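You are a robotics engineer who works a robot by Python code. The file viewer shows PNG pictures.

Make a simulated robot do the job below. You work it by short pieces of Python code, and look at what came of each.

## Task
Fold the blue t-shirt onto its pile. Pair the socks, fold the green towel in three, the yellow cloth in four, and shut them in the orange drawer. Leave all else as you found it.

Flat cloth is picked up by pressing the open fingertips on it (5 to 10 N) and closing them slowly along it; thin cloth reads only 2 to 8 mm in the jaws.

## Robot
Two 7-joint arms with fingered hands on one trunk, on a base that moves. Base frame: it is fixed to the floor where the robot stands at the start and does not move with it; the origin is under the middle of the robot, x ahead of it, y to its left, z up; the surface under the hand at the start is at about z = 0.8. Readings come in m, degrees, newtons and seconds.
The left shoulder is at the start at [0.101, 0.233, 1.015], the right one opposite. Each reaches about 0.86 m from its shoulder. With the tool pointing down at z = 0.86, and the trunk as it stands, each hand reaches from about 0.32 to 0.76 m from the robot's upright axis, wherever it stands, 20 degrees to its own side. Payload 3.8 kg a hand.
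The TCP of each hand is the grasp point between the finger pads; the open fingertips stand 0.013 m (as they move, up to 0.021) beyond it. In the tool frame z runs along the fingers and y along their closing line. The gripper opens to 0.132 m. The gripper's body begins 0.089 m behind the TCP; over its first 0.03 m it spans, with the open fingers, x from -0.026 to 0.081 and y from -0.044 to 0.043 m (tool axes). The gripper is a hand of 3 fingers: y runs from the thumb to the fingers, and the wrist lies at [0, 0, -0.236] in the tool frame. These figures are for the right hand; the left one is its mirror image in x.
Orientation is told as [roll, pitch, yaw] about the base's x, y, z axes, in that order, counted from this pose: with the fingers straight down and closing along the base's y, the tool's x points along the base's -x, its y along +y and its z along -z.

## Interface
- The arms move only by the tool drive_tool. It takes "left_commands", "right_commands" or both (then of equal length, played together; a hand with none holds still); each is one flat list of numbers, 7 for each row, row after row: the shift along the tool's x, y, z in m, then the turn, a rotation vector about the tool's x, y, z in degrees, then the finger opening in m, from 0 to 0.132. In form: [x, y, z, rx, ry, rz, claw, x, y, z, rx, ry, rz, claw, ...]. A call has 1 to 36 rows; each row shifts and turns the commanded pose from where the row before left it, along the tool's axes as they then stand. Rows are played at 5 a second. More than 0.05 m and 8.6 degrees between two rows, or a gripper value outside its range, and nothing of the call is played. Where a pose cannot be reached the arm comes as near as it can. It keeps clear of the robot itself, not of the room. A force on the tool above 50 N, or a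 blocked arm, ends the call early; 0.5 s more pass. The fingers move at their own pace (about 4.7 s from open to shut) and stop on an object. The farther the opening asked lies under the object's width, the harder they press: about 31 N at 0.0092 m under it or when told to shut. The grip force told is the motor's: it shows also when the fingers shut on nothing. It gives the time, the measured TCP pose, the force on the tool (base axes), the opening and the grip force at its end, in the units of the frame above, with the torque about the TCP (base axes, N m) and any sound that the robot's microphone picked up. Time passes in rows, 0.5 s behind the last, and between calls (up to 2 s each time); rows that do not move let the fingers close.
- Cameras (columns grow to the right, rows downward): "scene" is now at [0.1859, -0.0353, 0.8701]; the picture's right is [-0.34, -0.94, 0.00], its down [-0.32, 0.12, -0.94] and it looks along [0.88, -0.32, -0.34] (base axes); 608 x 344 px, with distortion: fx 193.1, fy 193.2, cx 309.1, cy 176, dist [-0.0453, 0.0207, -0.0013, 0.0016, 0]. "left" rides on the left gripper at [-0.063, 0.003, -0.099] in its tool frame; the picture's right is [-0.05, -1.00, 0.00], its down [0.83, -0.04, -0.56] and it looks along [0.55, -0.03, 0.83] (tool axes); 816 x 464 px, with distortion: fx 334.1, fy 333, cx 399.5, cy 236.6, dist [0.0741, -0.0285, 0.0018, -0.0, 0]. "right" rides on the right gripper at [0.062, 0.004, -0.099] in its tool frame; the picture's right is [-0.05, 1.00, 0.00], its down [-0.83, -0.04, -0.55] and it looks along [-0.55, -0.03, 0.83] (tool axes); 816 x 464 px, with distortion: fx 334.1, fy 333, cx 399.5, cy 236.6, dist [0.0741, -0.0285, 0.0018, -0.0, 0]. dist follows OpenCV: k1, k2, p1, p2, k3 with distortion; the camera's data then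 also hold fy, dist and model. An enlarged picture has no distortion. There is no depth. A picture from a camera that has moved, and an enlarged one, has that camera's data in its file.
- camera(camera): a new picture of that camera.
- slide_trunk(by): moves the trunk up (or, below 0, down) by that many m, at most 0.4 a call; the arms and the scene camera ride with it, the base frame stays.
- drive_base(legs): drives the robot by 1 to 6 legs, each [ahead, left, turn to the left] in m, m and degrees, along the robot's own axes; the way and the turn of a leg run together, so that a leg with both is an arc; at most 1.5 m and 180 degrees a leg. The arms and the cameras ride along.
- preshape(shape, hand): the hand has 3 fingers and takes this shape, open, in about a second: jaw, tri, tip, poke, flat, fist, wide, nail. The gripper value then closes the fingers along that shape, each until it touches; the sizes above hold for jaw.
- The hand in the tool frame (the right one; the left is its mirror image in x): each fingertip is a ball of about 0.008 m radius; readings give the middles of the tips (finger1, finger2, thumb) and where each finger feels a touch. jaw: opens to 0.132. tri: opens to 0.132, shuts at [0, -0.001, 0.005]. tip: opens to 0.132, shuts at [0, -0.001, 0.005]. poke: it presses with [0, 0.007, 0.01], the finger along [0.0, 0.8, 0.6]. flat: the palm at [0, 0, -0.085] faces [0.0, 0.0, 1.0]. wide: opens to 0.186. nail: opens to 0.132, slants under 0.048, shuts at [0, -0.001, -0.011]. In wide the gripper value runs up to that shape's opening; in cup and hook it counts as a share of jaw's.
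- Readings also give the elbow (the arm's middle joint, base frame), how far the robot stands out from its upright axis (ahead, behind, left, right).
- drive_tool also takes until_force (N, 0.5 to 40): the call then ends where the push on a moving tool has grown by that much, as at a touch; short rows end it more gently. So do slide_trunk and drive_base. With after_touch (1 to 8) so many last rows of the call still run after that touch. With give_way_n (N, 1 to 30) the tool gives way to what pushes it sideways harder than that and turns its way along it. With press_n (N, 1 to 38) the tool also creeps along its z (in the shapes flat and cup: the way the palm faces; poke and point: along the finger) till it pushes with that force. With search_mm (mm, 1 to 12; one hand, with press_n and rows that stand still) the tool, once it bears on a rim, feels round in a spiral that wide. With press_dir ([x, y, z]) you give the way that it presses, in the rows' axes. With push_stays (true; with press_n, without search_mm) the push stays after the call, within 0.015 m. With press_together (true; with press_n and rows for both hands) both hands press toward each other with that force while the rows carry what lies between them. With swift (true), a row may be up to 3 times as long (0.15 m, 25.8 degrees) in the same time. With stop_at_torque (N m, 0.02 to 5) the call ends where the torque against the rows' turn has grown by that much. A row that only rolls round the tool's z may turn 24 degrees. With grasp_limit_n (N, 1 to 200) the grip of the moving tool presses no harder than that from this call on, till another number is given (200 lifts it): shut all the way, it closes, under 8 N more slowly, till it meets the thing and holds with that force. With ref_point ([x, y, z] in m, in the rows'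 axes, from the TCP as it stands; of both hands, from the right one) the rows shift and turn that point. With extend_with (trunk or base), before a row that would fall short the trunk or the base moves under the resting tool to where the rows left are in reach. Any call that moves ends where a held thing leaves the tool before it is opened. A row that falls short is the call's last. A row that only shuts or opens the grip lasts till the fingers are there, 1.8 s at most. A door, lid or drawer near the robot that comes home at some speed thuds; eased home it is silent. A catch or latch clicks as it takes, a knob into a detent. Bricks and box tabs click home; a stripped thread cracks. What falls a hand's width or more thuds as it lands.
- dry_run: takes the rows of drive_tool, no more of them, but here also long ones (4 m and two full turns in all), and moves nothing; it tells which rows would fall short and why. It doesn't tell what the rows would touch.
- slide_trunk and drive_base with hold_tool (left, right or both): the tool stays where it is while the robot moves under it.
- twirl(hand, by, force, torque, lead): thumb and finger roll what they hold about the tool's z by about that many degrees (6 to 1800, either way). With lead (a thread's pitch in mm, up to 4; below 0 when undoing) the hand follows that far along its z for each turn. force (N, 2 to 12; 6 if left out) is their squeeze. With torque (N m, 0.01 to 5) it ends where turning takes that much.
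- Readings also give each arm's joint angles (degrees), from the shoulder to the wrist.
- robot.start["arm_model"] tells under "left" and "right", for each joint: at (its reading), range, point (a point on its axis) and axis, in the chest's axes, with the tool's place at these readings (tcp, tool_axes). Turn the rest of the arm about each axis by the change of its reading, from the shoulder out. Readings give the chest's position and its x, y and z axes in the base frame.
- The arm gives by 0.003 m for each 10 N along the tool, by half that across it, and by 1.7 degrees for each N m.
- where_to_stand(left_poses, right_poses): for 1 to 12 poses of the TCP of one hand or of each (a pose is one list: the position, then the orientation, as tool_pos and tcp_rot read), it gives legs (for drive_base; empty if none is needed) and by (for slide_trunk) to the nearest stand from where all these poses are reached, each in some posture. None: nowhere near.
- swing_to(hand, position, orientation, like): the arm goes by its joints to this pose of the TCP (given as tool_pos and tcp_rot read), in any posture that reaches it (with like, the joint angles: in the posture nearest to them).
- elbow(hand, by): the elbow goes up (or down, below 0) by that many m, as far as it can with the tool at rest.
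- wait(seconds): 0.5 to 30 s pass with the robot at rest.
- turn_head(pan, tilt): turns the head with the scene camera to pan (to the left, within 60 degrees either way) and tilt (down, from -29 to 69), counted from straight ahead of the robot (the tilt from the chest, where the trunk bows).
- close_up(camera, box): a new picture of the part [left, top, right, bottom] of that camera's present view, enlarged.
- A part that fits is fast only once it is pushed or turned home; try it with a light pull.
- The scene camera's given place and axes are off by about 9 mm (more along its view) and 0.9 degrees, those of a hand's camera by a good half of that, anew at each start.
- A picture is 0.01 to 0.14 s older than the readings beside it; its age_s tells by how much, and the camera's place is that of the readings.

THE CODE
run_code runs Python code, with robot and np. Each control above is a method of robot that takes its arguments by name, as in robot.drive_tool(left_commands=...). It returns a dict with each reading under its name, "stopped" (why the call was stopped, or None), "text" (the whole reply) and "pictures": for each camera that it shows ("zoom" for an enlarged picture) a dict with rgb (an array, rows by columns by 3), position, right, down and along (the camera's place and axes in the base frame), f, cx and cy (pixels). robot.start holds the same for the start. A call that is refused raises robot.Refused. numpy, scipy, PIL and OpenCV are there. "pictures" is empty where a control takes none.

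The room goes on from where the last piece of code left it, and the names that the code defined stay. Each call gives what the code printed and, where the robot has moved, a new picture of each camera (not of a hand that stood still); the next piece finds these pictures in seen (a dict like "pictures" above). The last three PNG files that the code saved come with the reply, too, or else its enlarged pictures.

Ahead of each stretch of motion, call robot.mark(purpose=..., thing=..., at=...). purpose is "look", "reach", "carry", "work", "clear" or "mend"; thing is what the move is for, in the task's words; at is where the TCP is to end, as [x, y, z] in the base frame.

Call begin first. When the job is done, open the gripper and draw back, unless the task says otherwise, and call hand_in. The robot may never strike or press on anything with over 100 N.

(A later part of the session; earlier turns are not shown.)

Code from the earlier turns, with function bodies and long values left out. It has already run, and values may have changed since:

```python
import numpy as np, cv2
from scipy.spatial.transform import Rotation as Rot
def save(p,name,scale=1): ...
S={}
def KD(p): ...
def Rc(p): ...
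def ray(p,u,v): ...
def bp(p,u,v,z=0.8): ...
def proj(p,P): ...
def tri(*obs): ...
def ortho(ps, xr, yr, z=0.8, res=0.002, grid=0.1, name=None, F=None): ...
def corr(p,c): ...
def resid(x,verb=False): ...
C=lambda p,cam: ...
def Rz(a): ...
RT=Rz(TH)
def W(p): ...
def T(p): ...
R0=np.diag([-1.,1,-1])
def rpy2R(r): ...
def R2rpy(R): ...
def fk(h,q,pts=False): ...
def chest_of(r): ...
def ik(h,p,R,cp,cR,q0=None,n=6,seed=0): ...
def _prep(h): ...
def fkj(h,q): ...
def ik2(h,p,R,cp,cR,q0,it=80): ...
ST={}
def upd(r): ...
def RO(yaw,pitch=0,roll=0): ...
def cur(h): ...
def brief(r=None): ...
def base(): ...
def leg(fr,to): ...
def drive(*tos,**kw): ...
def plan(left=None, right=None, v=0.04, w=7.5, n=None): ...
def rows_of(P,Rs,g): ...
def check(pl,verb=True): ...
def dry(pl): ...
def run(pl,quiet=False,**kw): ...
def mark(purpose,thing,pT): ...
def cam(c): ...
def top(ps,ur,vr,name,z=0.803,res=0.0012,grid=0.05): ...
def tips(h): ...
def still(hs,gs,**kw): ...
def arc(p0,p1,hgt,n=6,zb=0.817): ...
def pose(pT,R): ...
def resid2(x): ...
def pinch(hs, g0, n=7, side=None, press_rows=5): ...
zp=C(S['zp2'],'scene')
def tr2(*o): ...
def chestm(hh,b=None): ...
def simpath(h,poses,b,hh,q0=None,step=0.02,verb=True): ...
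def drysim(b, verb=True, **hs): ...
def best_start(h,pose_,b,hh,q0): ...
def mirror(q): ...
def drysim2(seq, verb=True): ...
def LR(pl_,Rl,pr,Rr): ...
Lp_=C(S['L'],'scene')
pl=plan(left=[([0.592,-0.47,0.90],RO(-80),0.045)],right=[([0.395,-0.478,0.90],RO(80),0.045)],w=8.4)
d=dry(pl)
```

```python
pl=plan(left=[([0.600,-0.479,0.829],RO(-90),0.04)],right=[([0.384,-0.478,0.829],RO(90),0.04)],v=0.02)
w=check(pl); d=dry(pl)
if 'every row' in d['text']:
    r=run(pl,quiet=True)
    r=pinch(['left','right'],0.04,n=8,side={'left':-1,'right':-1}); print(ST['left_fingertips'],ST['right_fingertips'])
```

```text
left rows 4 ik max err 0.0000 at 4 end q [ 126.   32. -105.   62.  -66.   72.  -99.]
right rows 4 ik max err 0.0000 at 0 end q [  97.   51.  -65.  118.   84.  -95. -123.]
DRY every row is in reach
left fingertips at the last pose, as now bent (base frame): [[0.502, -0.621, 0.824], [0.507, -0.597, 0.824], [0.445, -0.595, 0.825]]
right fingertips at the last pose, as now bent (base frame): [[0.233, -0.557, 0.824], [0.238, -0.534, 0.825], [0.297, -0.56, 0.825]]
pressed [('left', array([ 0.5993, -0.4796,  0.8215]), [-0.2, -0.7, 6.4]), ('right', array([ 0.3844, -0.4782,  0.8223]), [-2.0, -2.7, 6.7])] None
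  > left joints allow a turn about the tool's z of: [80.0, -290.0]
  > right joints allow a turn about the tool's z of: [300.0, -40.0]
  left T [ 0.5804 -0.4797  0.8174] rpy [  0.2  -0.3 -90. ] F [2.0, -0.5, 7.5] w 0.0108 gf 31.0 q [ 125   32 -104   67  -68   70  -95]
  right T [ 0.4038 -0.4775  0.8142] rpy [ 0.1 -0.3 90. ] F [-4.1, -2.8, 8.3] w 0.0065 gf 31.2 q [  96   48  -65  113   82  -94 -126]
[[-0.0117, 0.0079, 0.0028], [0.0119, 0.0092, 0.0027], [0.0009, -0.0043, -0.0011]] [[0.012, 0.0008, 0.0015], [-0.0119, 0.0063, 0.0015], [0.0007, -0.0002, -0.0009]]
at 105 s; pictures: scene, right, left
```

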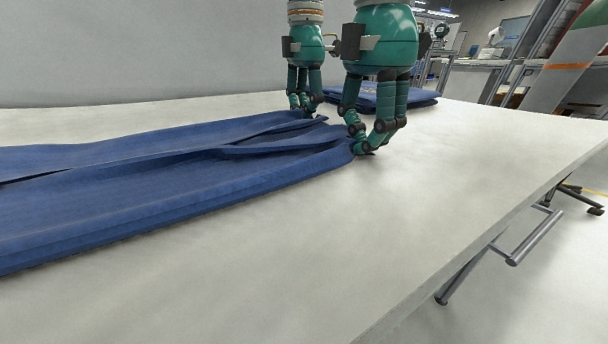

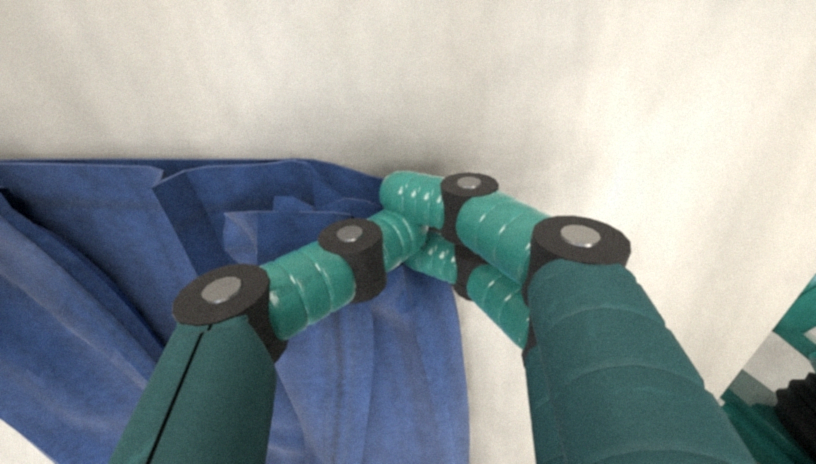

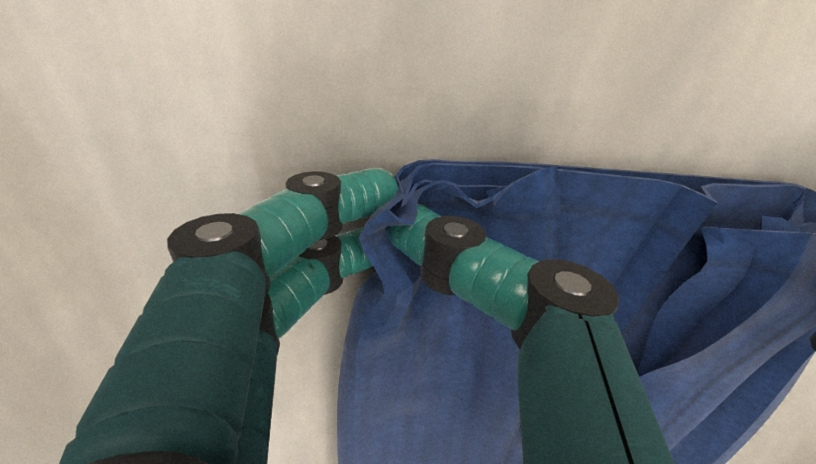

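```python
pl=plan(left=[([0.585,-0.473,0.85],RO(-90),0)],right=[([0.40,-0.472,0.85],RO(90),0)],v=0.01)
mark('work','blue t-shirt',[0.59,0.15,0.865])
r=run(pl); print(ST['right_fingertips'])
```

```text
> left joints allow a turn about the tool's z of: [80.0, -290.0]
  > right joints allow a turn about the tool's z of: [290.0, -40.0]
  left T [ 0.5845 -0.4726  0.8458] rpy [ -0.2   0.5 -90.1] F [0.5, -0.6, 0.3] w 0.0097 gf 31.4 q [ 127   34 -103   68  -66   74  -96]
  right T [ 0.3998 -0.4727  0.8463] rpy [ 0.3  0.4 89.9] F [-2.3, -3.0, -0.6] w 0.003 gf 30.6 q [ 100   49  -63  114   86  -97 -123]
[[0.0126, 0.0004, 0.0025], [-0.0124, 0.006, 0.0029], [0.0007, -0.0002, -0.0009]]
at 107 s; pictures: scene, right, left
```

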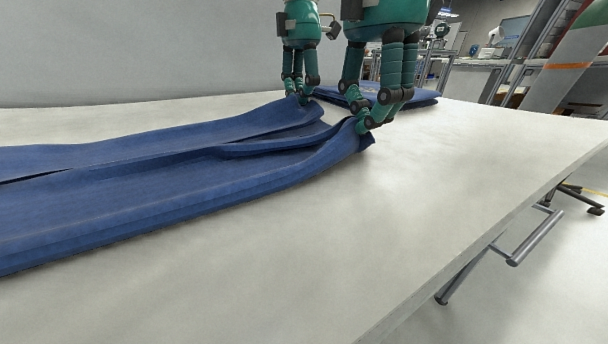

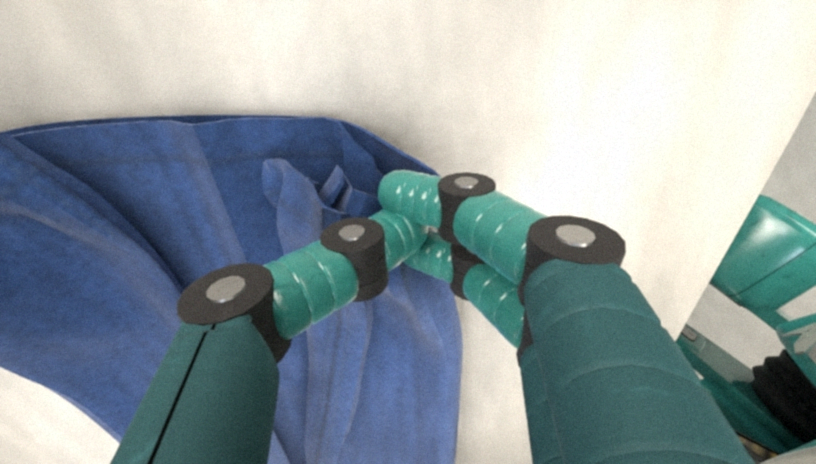

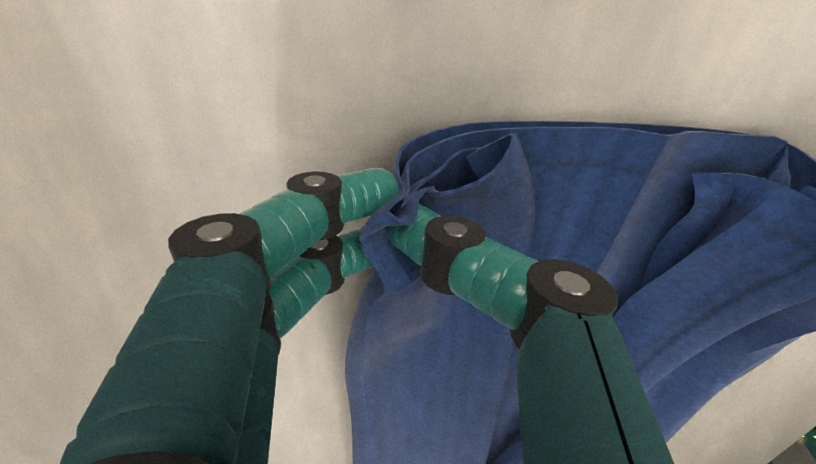

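```python
pl=plan(left=[([0.598,-0.445,0.92],RO(-90,0,-5),0),([0.603,-0.37,1.03],RO(-90,0,-18),0)],right=[([0.392,-0.445,0.92],RO(90,0,-5),0),([0.39,-0.37,1.03],RO(90,0,-18),0)],v=0.022)
w=check(pl); d=dry(pl)
if 'every row' in d['text']:
    r=run(pl)
```

```text
left rows 11 ik max err 0.0000 at 11 end q [139.  69. -95.  94. -62.  73. -98.]
right rows 11 ik max err 0.0000 at 9 end q [ 133.   30.  -65.  103.  107. -115. -105.]
DRY every row is in reach
left fingertips at the last pose, as now bent (base frame): [[0.509, -0.51, 1.03], [0.515, -0.488, 1.023], [0.5, -0.495, 1.03]]
right fingertips at the last pose, as now bent (base frame): [[0.292, -0.46, 1.032], [0.292, -0.437, 1.023], [0.295, -0.448, 1.032]]
  > left joints allow a turn about the tool's z of: [80.0, -290.0]
  > right joints allow a turn about the tool's z of: [290.0, -60.0]
  left T [ 0.6029 -0.3698  1.03  ] rpy [ -0.1 -18.  -90. ] F [0.3, -0.2, 0.4] w 0.0097 gf 31.2 q [140  69 -95  94 -61  73 -98]
  right T [ 0.3889 -0.3703  1.0302] rpy [-0.3 18.1 89.9] F [-2.4, -2.5, -0.6] w 0.0027 gf 30.9 q [ 146   34  -79  104  114 -102 -110]
at 113 s; pictures: scene, right, left
```

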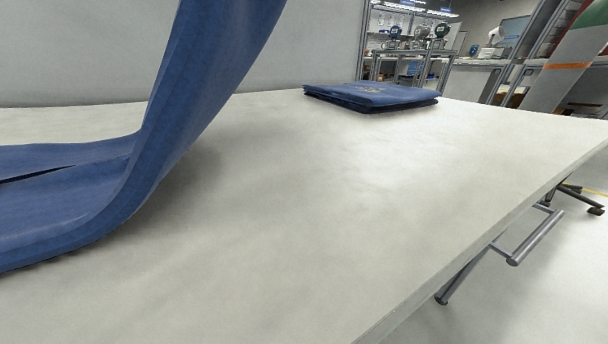

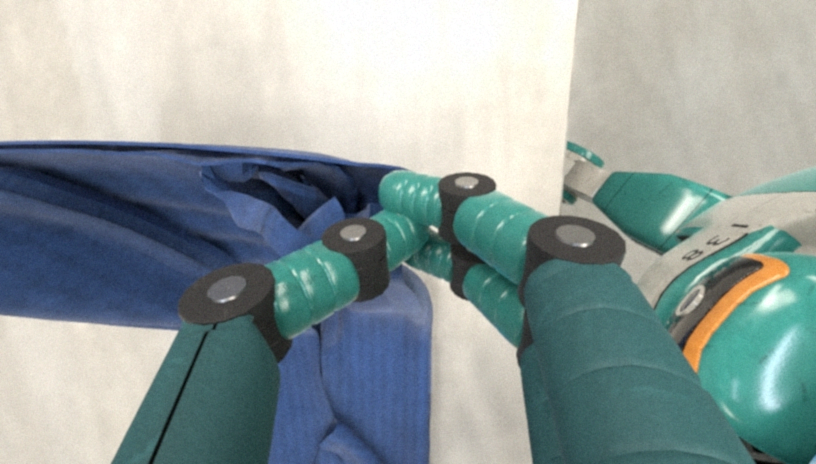

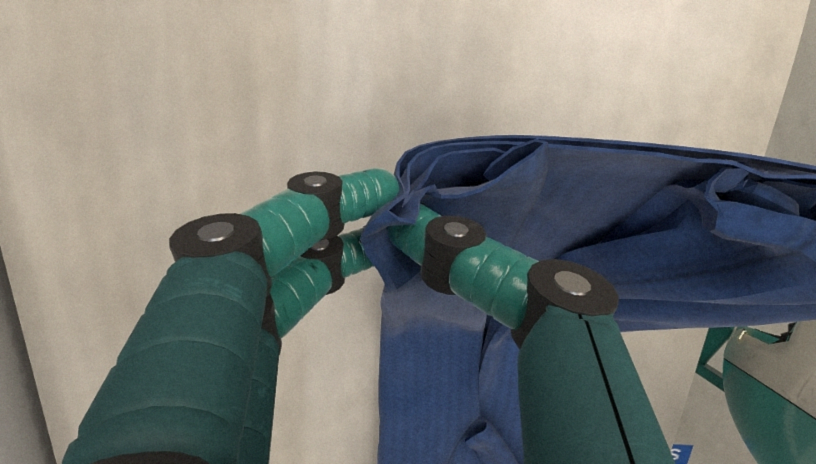

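```python
b=base(); r=drive([b[0]+0.004,b[1]+0.41,b[2]])
top([cam('scene')],(0.2,0.9),(-0.5,0.5),'t',z=0.81)
```

```text
base [  0.0687   0.2115 -30.    ]
  left T [0.6107 0.0404 1.0292] rpy [ -0.1 -18.  -90. ] F [0.4, -0.6, 0.7] w 0.0097 gf 30.7 q [140  69 -95  94 -61  73 -98]
  right T [0.3973 0.0392 1.03  ] rpy [-0.3 18.  89.9] F [-2.3, -2.7, -0.7] w 0.0027 gf 30.9 q [ 145   34  -79  104  114 -102 -110]
at 117 s; pictures: scene, right, left, t.png
```

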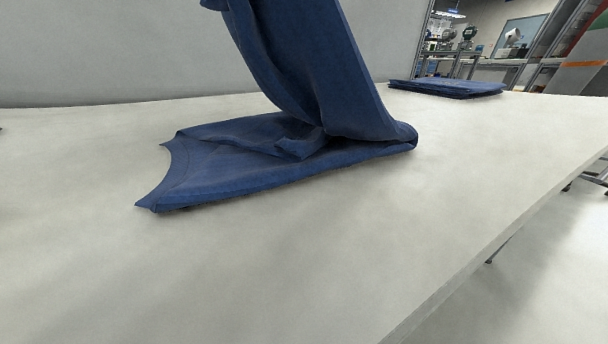

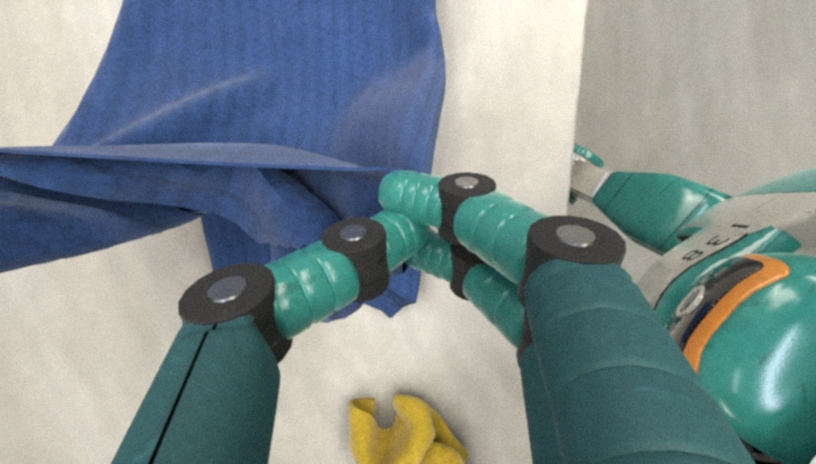

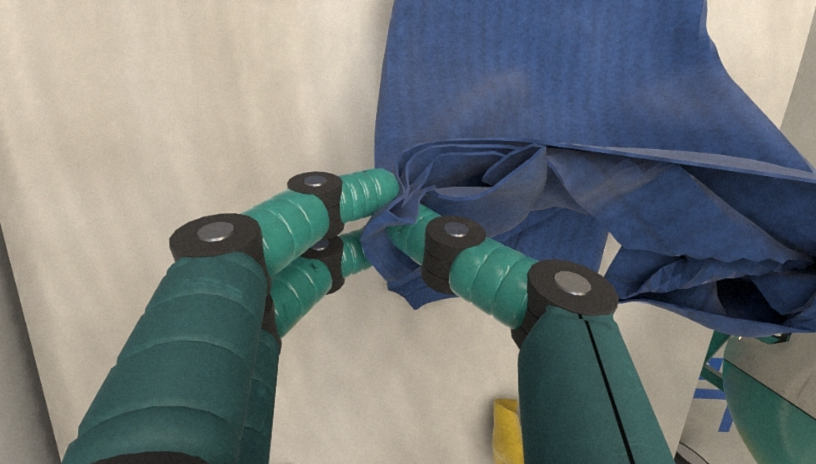

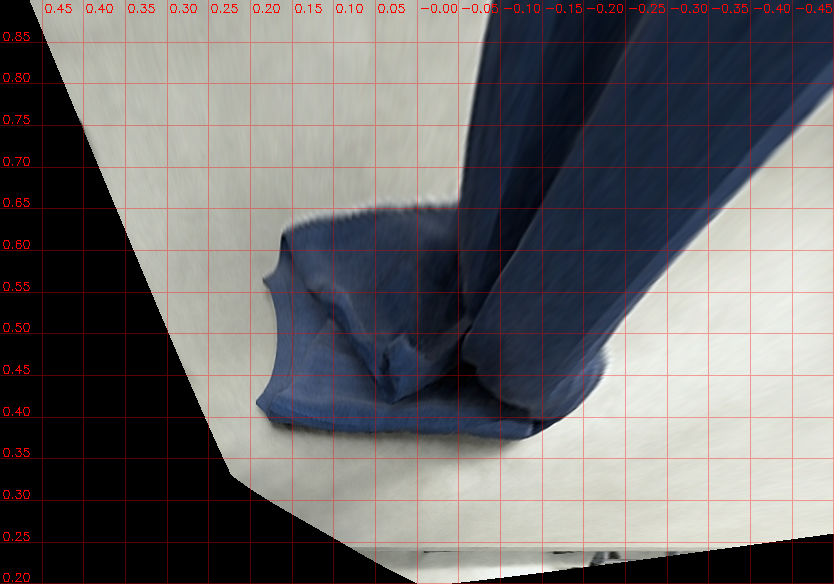

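```python
pl=plan(left=[([0.606,0.095,0.95],RO(-90,0,-38),0),([0.603,0.135,0.868],RO(-90,0,-58),0)],right=[([0.396,0.095,0.95],RO(90,0,-38),0),([0.396,0.135,0.868],RO(90,0,-58),0)],v=0.018,w=5)
w=check(pl); d=dry(pl)
if 'every row' in d['text']:
    r=run(pl)
    top([cam('scene')],(0.2,0.9),(-0.5,0.5),'t',z=0.81)
```

```text
left rows 12 ik max err 0.0002 at 11 end q [  88.   99.  -85.  121.  -25.   15. -166.]
right rows 12 ik max err 0.0000 at 12 end q [ 144.  -17. -103.   73.  108. -113. -101.]
DRY every row is in reach
left fingertips at the last pose, as now bent (base frame): [[0.624, -0.015, 0.877], [0.628, -0.003, 0.856], [0.615, -0.003, 0.869]]
right fingertips at the last pose, as now bent (base frame): [[0.413, 0.035, 0.877], [0.411, 0.047, 0.856], [0.417, 0.044, 0.869]]
  > left joints allow a turn about the tool's z of: [50.0, -360.0]
  > right joints allow a turn about the tool's z of: [280.0, -70.0]
  left T [0.6034 0.1364 0.8685] rpy [ -0.  -58.1 -90. ] F [1.0, -0.4, 0.8] w 0.0096 gf 30.7 q [  85   99  -82  121  -26   15 -165]
  right T [0.3961 0.1364 0.8682] rpy [-0.2 57.8 90. ] F [-2.6, -1.9, -0.2] w 0.0 gf 31.1 q [ 147  -18 -105   73  110 -111 -101]
at 121 s; pictures: scene, right, left, t.png
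```

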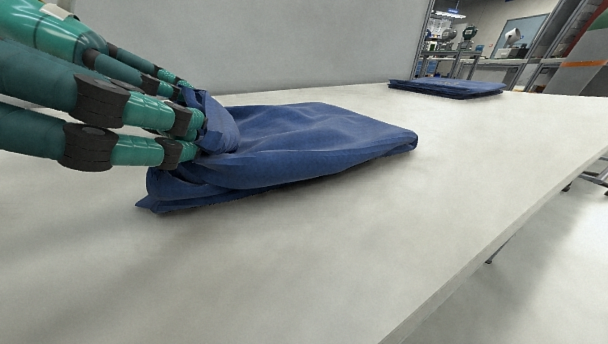

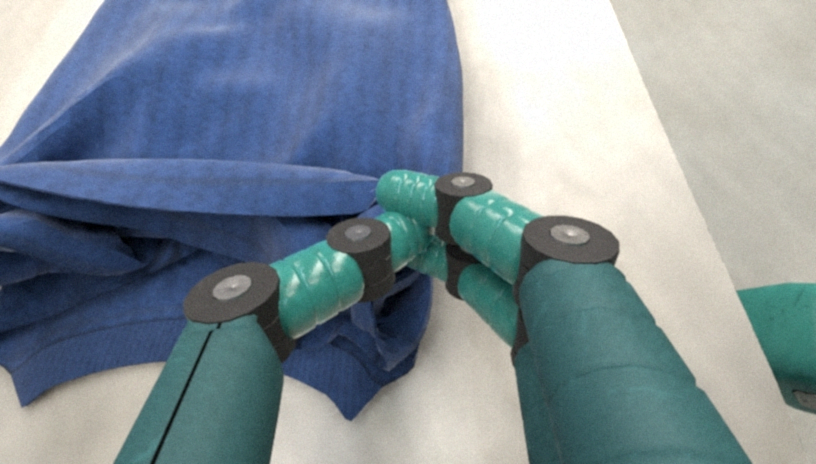

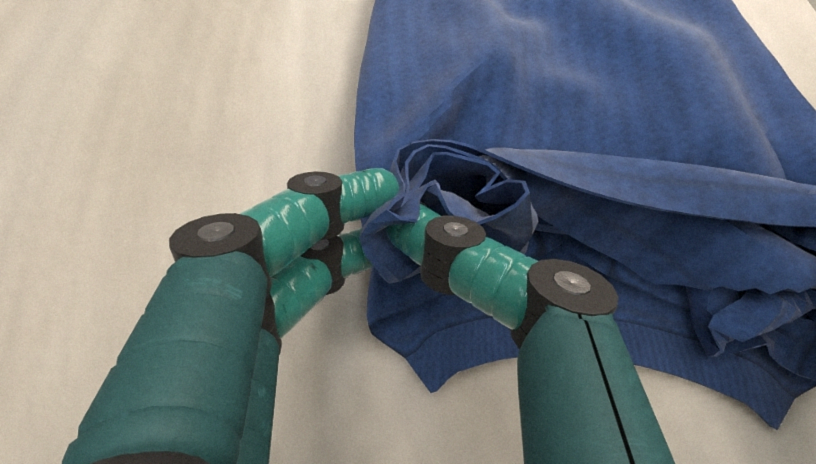

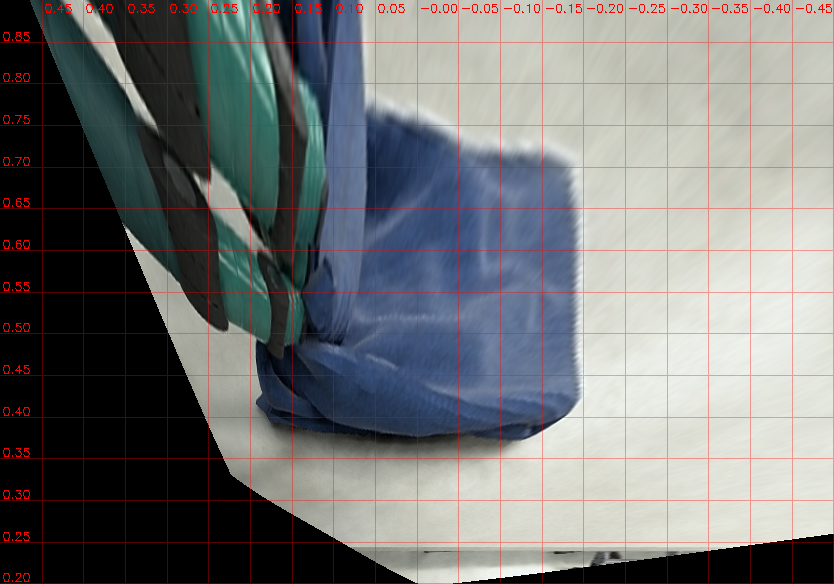

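```python
pl=plan(left=[([0.600,0.155,0.858],RO(-90,0,-60),0),([0.605,0.17,0.862],RO(-90,0,-58),0.04),([0.605,0.17,0.90],RO(-90,0,-45),0.045),([0.61,0.06,0.98],RO(-90,0,-10),0.045)],
        right=[([0.401,0.155,0.858],RO(90,0,-56),0),([0.396,0.17,0.862],RO(90,0,-48),0.04),([0.396,0.16,0.90],RO(90,0,-38),0.045),([0.39,0.04,0.98],RO(90,0,-10),0.045)],v=[0.012,0.02,0.02,0.035],n=[2,7,2,2])
w=check(pl); d=dry(pl)
if 'every row' in d['text']:
    mark('clear','blue t-shirt',[0.61,0.06,0.98])
    r=run(pl)
    top([cam('left'),cam('right')],(0.25,0.75),(-0.3,0.3),'tl',z=0.825,res=0.0008)
```

```text
left rows 16 ik max err 0.0003 at 13 end q [113.  64. -62.  96. -80.  93. -91.]
right rows 16 ik max err 0.0002 at 2 end q [ 141.   39.  -82.  111.  113.  -91. -109.]
DRY every row is in reach
left fingertips at the last pose, as now bent (base frame): [[0.612, -0.095, 0.979], [0.619, -0.072, 0.974], [0.604, -0.08, 0.98]]
right fingertips at the last pose, as now bent (base frame): [[0.386, -0.062, 0.981], [0.388, -0.038, 0.974], [0.386, -0.049, 0.982]]
  > left joints allow a turn about the tool's z of: [80.0, -260.0]
  > right joints allow a turn about the tool's z of: [300.0, -70.0]
  left T [0.6095 0.0593 0.9798] rpy [ -0.1  -9.5 -89.9] F [0.6, 0.0, 0.8] w 0.0452 gf 0.0 q [112  63 -60  95 -81  94 -90]
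  right T [0.3889 0.0399 0.9802] rpy [-0.1 10.  90. ] F [-1.8, -2.4, -0.4] w 0.0434 gf 0.1 q [ 141   39  -82  111  113  -91 -109]
at 126 s; pictures: scene, right, left, tl.png
```

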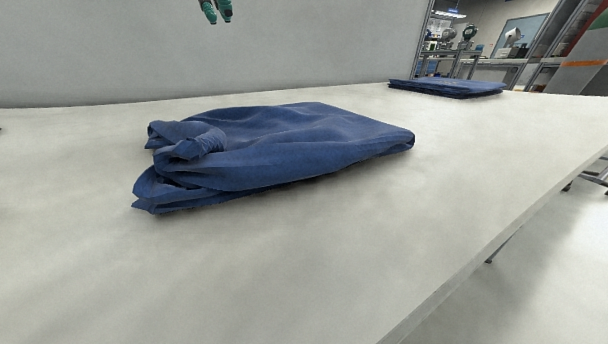

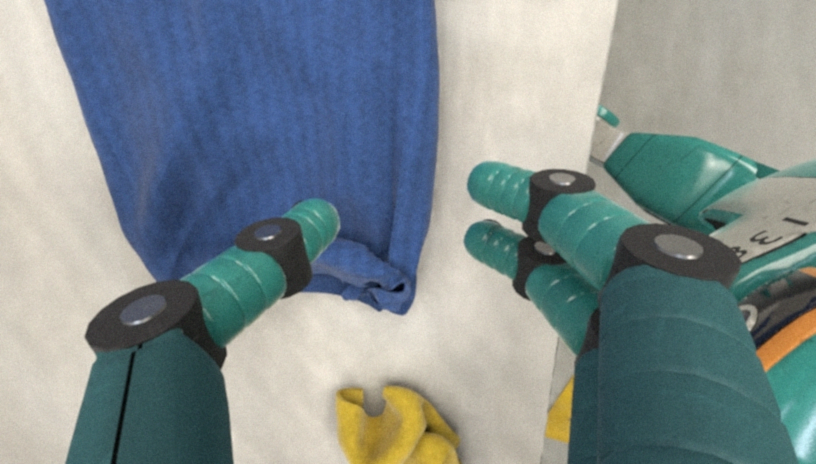

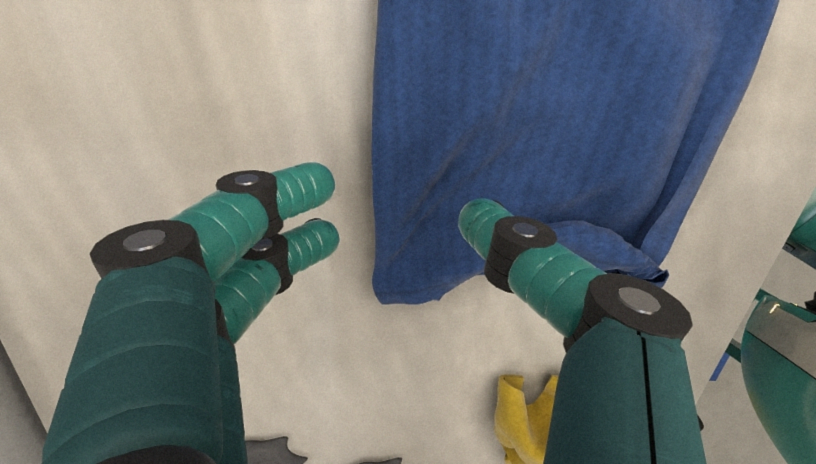

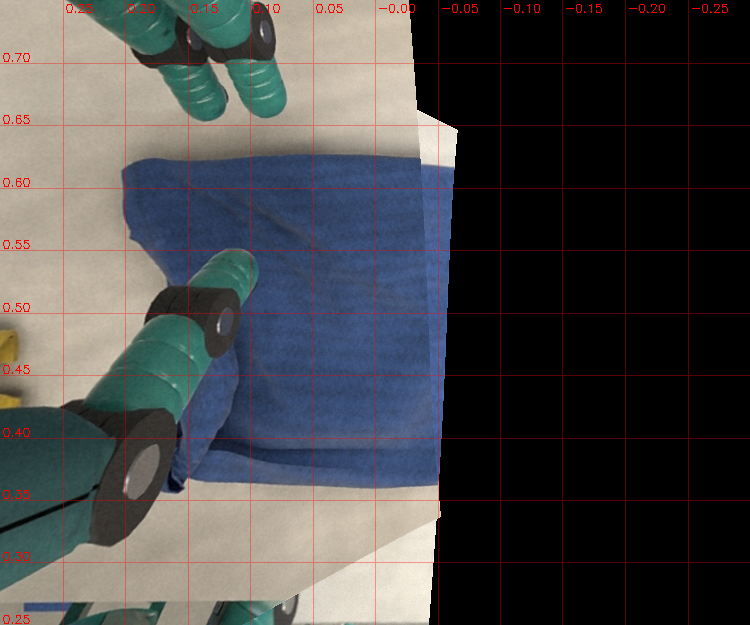

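```python
z=robot.close_up(camera='scene',box=[380,50,510,124])['pictures']['zoom']; save(z,'zs',2); zs=C(z,'scene')
top([zp],(0.45,0.95),(-0.97,-0.5),'tp',z=0.834,res=0.0008)
for u in (0.62,0.7,0.8):
    r=robot.where_to_stand(left_poses=[pose([u,-0.65,0.87],RO(90))],right_poses=[pose([u,-0.84,0.87],RO(90))]); print(u,r['text'].replace('\n',' | '))
    if r['legs']:
        b=base().copy()
        for l in r['legs']:
            b[:2]+=Rz(b[2])[:2,:2]@np.array(l[:2]); b[2]+=l[2]
        print('   ->',b.round(3))
b0=[0.06,0.10,-30]
for ur in (0.04,0.07):
  for pe in (-25,-40):
    b1=[ur,-0.747,0]
    seq=[(b0,LR([0.60,-0.12,0.92],RO(-20),[0.40,-0.14,0.92],RO(20))),(b0,LR([0.59,-0.14,0.83],RO(0),[0.40,-0.14,0.83],RO(0))),
         (b1,LR([0.55,-0.652,1.22],RO(90,-45),[0.55,-0.842,1.22],RO(90,-45))),(b1,LR([0.885,-0.652,1.19],RO(90,-75),[0.885,-0.842,1.19],RO(90,-75))),
         (b1,LR([0.555,-0.652,0.875],RO(90,pe),[0.555,-0.842,0.875],RO(90,pe)))]
    print(ur,pe); drysim2(seq)
```

```text
0.62 legs: [[0.45, -0.6, 0.0], [0.0, 0.0, 15.0]] | by: 0.0
   -> [  0.16   -0.533 -14.9  ]
0.7 legs: [[0.525, -0.75, 0.0], [0.0, 0.0, 30.0]] | by: 0.0
   -> [ 0.15 -0.7   0.1 ]
0.8 legs: [[1.2, -0.9, 0.0], [0.0, 0.0, 90.0]] | by: 0.0
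   -> [ 0.66  -1.167 60.1  ]
0.04 -25
    every row is in reach
0.04 -40
    every row is in reach
0.07 -25
    every row is in reach
0.07 -40
    every row is in reach
at 126 s; pictures: scene, zs.png, tp.png
```

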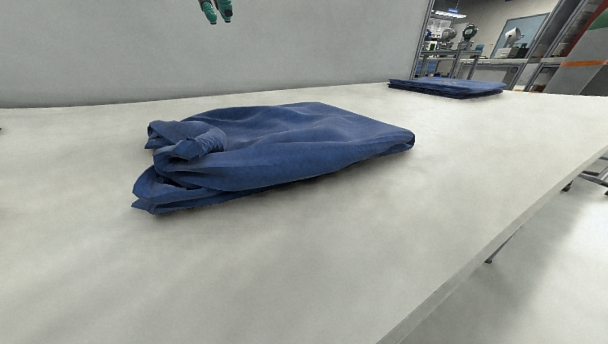

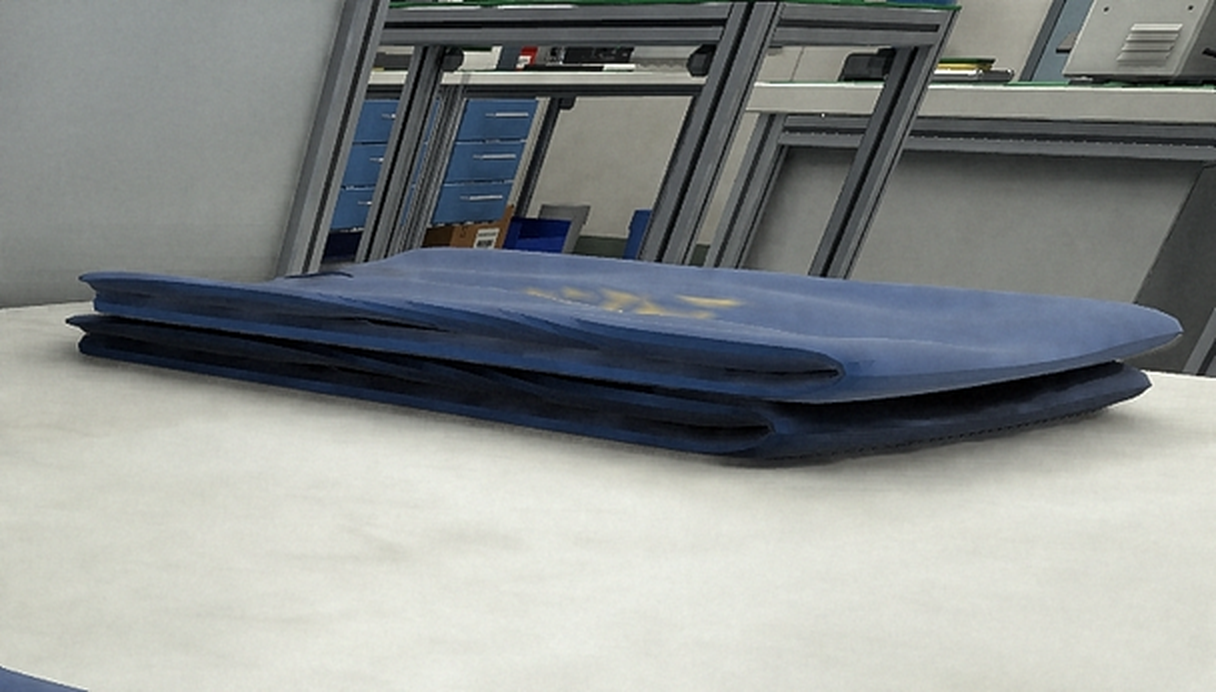

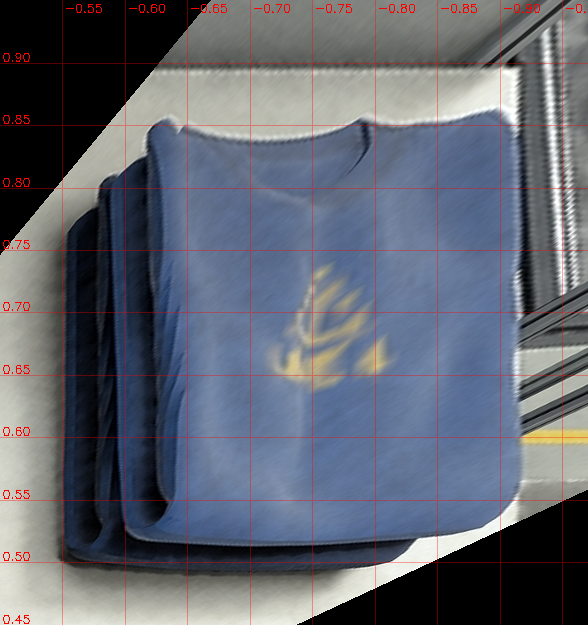

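```python
mark('reach','blue t-shirt',[0.59,-0.14,0.825])
r=drive([0.065,0.09,-30])
pl=plan(left=[([0.588,-0.135,0.90],RO(-5),0.06)],right=[([0.403,-0.135,0.90],RO(5),0.06)],w=8.4)
w=check(pl); d=dry(pl)
if 'every row' in d['text']:
    r=run(pl)
    top([cam('right')],(0.3,0.7),(-0.3,0.1),'tr',res=0.0007,z=0.815)
    top([cam('left')],(0.3,0.7),(-0.3,0.1),'tl',res=0.0007,z=0.815)
```

```text
base [  0.0623   0.0852 -29.9   ]
  left T [ 0.6045 -0.0652  0.9799] rpy [ -0.1  -9.8 -90.1] F [0.6, -0.4, 0.8] w 0.0452 gf 0.1 q [112  63 -60  96 -81  94 -90]
  right T [ 0.3848 -0.0843  0.9806] rpy [ 0.  10.2 89.8] F [-2.3, -2.7, -0.6] w 0.0434 gf 0.0 q [ 141   38  -82  111  113  -91 -109]
left rows 11 ik max err 0.0000 at 1 end q [114.  45. -71.  82. -86.  94.  -3.]
right rows 11 ik max err 0.0000 at 11 end q [137.  48. -97. 114. 109. -71. -36.]
DRY every row is in reach
left fingertips at the last pose, as now bent (base frame): [[0.563, -0.239, 0.895], [0.54, -0.232, 0.895], [0.532, -0.295, 0.896]]
right fingertips at the last pose, as now bent (base frame): [[0.354, -0.191, 0.895], [0.378, -0.195, 0.895], [0.358, -0.253, 0.895]]
  > left joints allow a turn about the tool's z of: [160.0, -170.0]
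  > right joints allow a turn about the tool's z of: [230.0, -140.0]
  left T [ 0.5878 -0.1345  0.8999] rpy [ 0.1 -0.2 -4.8] F [0.2, -0.4, 0.5] w 0.0594 gf 0.1 q [113  45 -70  82 -87  95  -3]
  right T [ 0.4029 -0.135   0.9   ] rpy [0.2 0.  4.7] F [-0.8, -1.0, -0.4] w 0.0594 gf 0.1 q [136  48 -96 114 109 -71 -36]
at 130 s; pictures: scene, right, left, tr.png, tl.png
```

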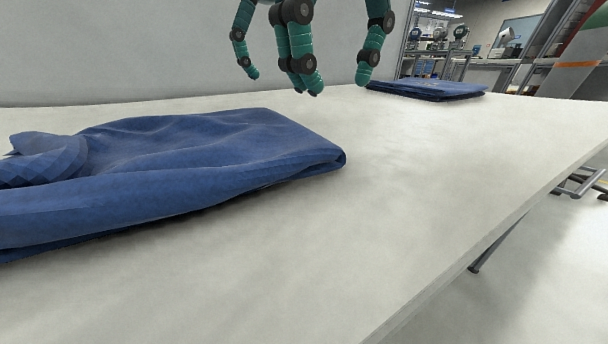

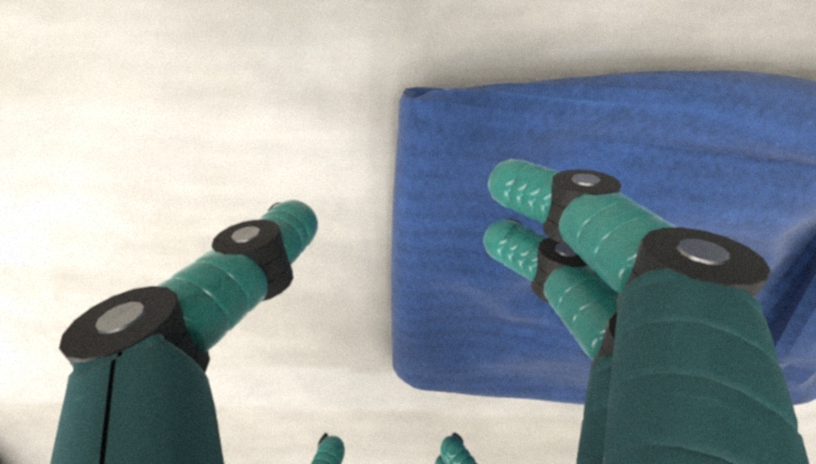

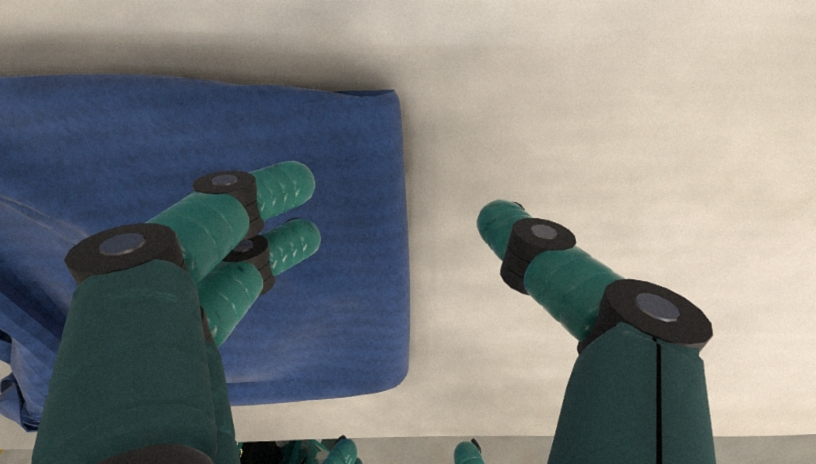

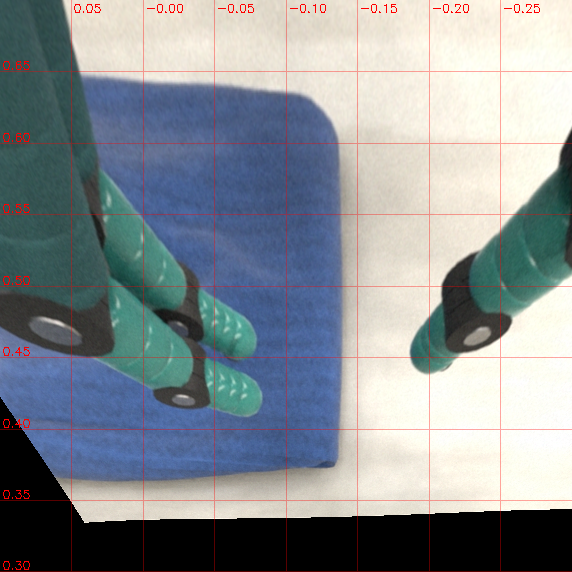

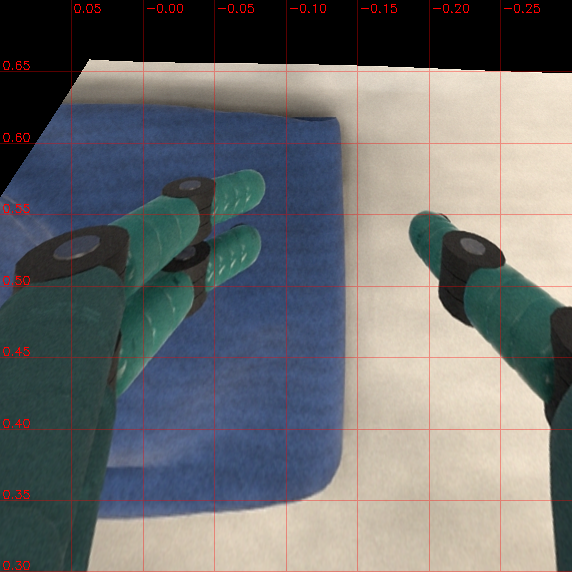

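```python
pl=plan(left=[([0.588,-0.121,0.834],RO(0,0,6),0.048)],right=[([0.405,-0.119,0.834],RO(0,0,6),0.048)],v=0.02)
w=check(pl); d=dry(pl)
if 'every row' in d['text']:
    r=run(pl,quiet=True)
    r=pinch(['left','right'],0.048,n=8,side={'left':1,'right':1},press_rows=7); print(ST['left_fingertips'],ST['right_fingertips'])
```

```text
left rows 4 ik max err 0.0003 at 1 end q [109.  42. -75.  80. -90.  94.   1.]
right rows 4 ik max err 0.0000 at 1 end q [129.  46. -99. 114. 103. -62. -30.]
DRY every row is in reach
left fingertips at the last pose, as now bent (base frame): [[0.566, -0.217, 0.833], [0.542, -0.212, 0.833], [0.537, -0.289, 0.826]]
right fingertips at the last pose, as now bent (base frame): [[0.364, -0.168, 0.833], [0.388, -0.173, 0.833], [0.359, -0.245, 0.826]]
pressed [('left', array([ 0.5879, -0.1211,  0.8235]), [0.2, -0.9, 7.9]), ('right', array([ 0.4054, -0.1174,  0.8211]), [-0.7, -2.0, 5.7])] None
  > left joints allow a turn about the tool's z of: [170.0, -170.0]
  > right joints allow a turn about the tool's z of: [240.0, -140.0]
  left T [ 0.587  -0.0978  0.8238] rpy [ 5.8  0.2 -0.2] F [-0.8, -1.8, 8.8] w 0.0163 gf 31.1 q [107  46 -75  85 -90  92   2]
  right T [ 0.4052 -0.0938  0.8211] rpy [ 5.7 -0.2  0.2] F [-1.0, -2.6, 6.8] w 0.0166 gf 30.7 q [128  42 -99 114 101 -61 -26]
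[[-0.0118, 0.0118, 0.0024], [0.0121, 0.0106, 0.0028], [0.0004, -0.0092, -0.0003]] [[0.0118, 0.0127, 0.0037], [-0.0113, 0.0118, 0.003], [0.0009, -0.0087, 0.0]]
at 137 s; pictures: scene, right, left
```

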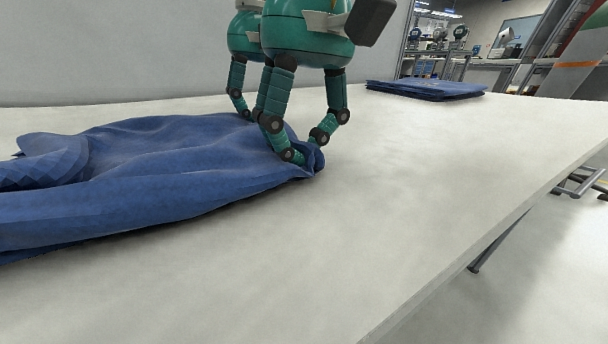

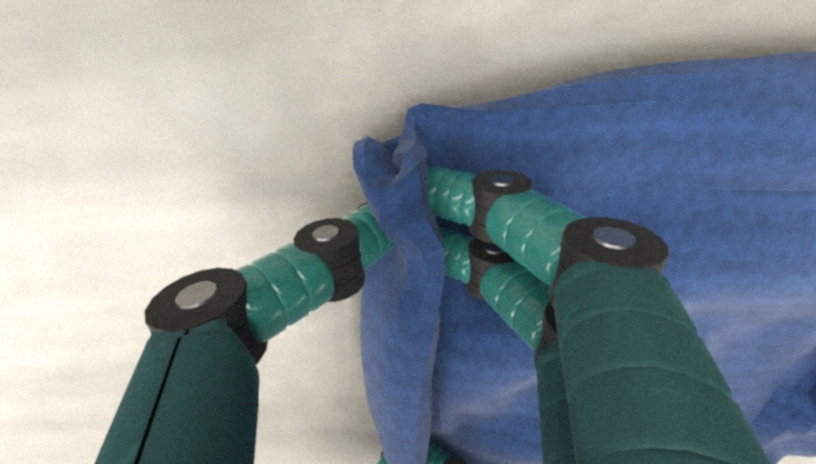

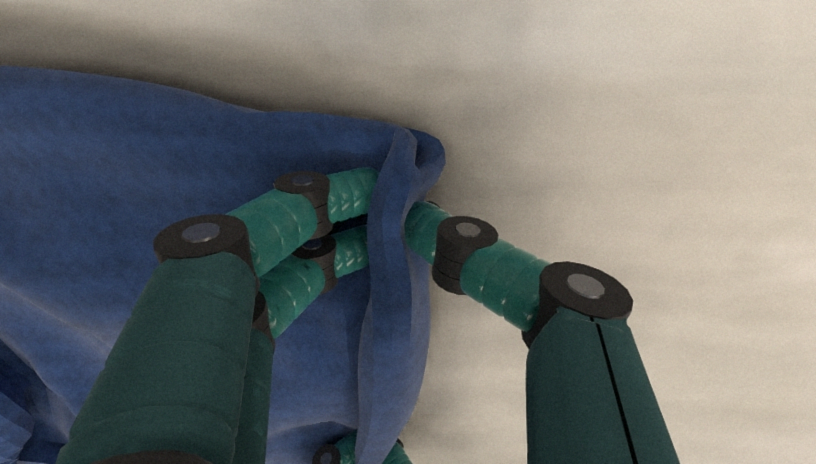

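```python
def pair(c,psi,tilt,half):
    R=RT@Rz(psi)@Rot.from_euler('x',-tilt,degrees=True).as_matrix()@R0; d=Rz(psi)@np.array([half,0,0])
    return (np.array(c)+d,R,0),(np.array(c)-d,R,0)
wp=[pair([0.496,-0.07,0.90],0,0,0.092),pair([0.50,-0.04,1.03],5,15,0.094),pair([0.52,-0.07,1.15],25,35,0.094),pair([0.53,-0.185,1.215],60,48,0.094)]
pl=plan(left=[a for a,b in wp],right=[b for a,b in wp],v=0.025,w=5)
w=check(pl); d=dry(pl)
if 'every row' in d['text']:
    mark('carry','blue t-shirt',[0.555,-0.66,0.875])
    r=run(pl)
```

```text
left rows 24 ik max err 0.0002 at 0 end q [ 140.   61.  -61.  107. -102.  102.   74.]
right rows 24 ik max err 0.0000 at 24 end q [ 157.   65.  -84.  107.   87.  -87. -105.]
DRY every row is in reach
left fingertips at the last pose, as now bent (base frame): [[0.543, -0.218, 1.201], [0.527, -0.236, 1.201], [0.544, -0.235, 1.218]]
right fingertips at the last pose, as now bent (base frame): [[0.399, -0.373, 1.201], [0.415, -0.356, 1.201], [0.416, -0.373, 1.218]]
  > left joints allow a turn about the tool's z of: [240.0, -100.0]
  > right joints allow a turn about the tool's z of: [280.0, -60.0]
  left T [ 0.5776 -0.1035  1.2112] rpy [-48.   -0.4  60.2] F [-1.1, -1.9, -0.2] w 0.0131 gf 31.2 q [ 139   60  -60  107 -103  103   74]
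  right T [ 0.4848 -0.2665  1.2121] rpy [-47.8   0.3  60.1] F [0.4, -0.1, -0.7] w 0.0129 gf 30.9 q [ 153   64  -80  107   85  -90 -105]
at 142 s; pictures: scene, right, left
```

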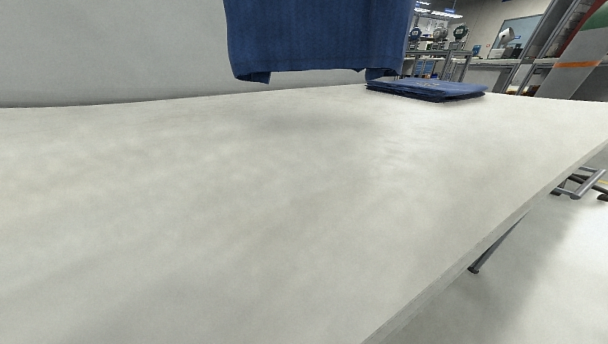

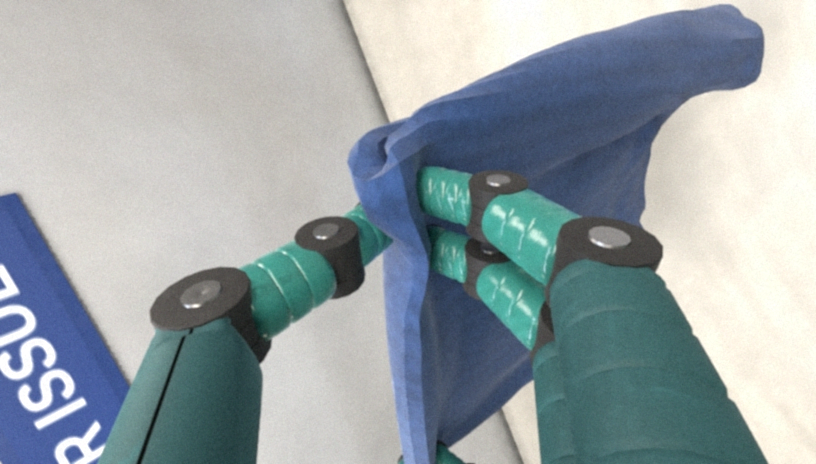

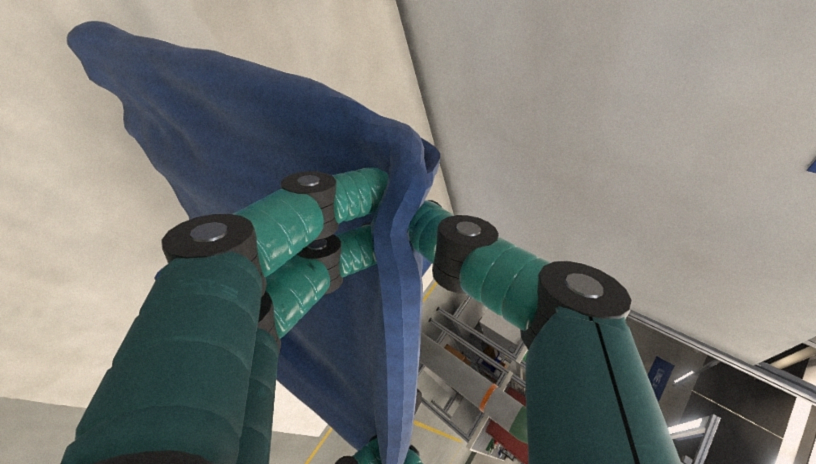

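```python
r=drive([0.06,-0.755,0])
sc=cam('scene'); save(sc,'s',2)
top([cam('right'),cam('left')],(0.4,1.0),(-1.05,-0.5),'tl',z=0.834,res=0.0008)
```

```text
base [ 0.0616 -0.7518  0.    ]
  left T [ 0.6026 -0.6612  1.2116] rpy [-48.   -0.4  90. ] F [0.1, -1.9, -0.5] w 0.013 gf 31.1 q [ 139   60  -60  107 -103  103   74]
  right T [ 0.6032 -0.849   1.2118] rpy [-47.7   0.1  89.9] F [0.2, 0.1, -1.0] w 0.0127 gf 30.4 q [ 153   64  -80  107   85  -90 -104]
at 154 s; pictures: scene, right, left, s.png, tl.png
```

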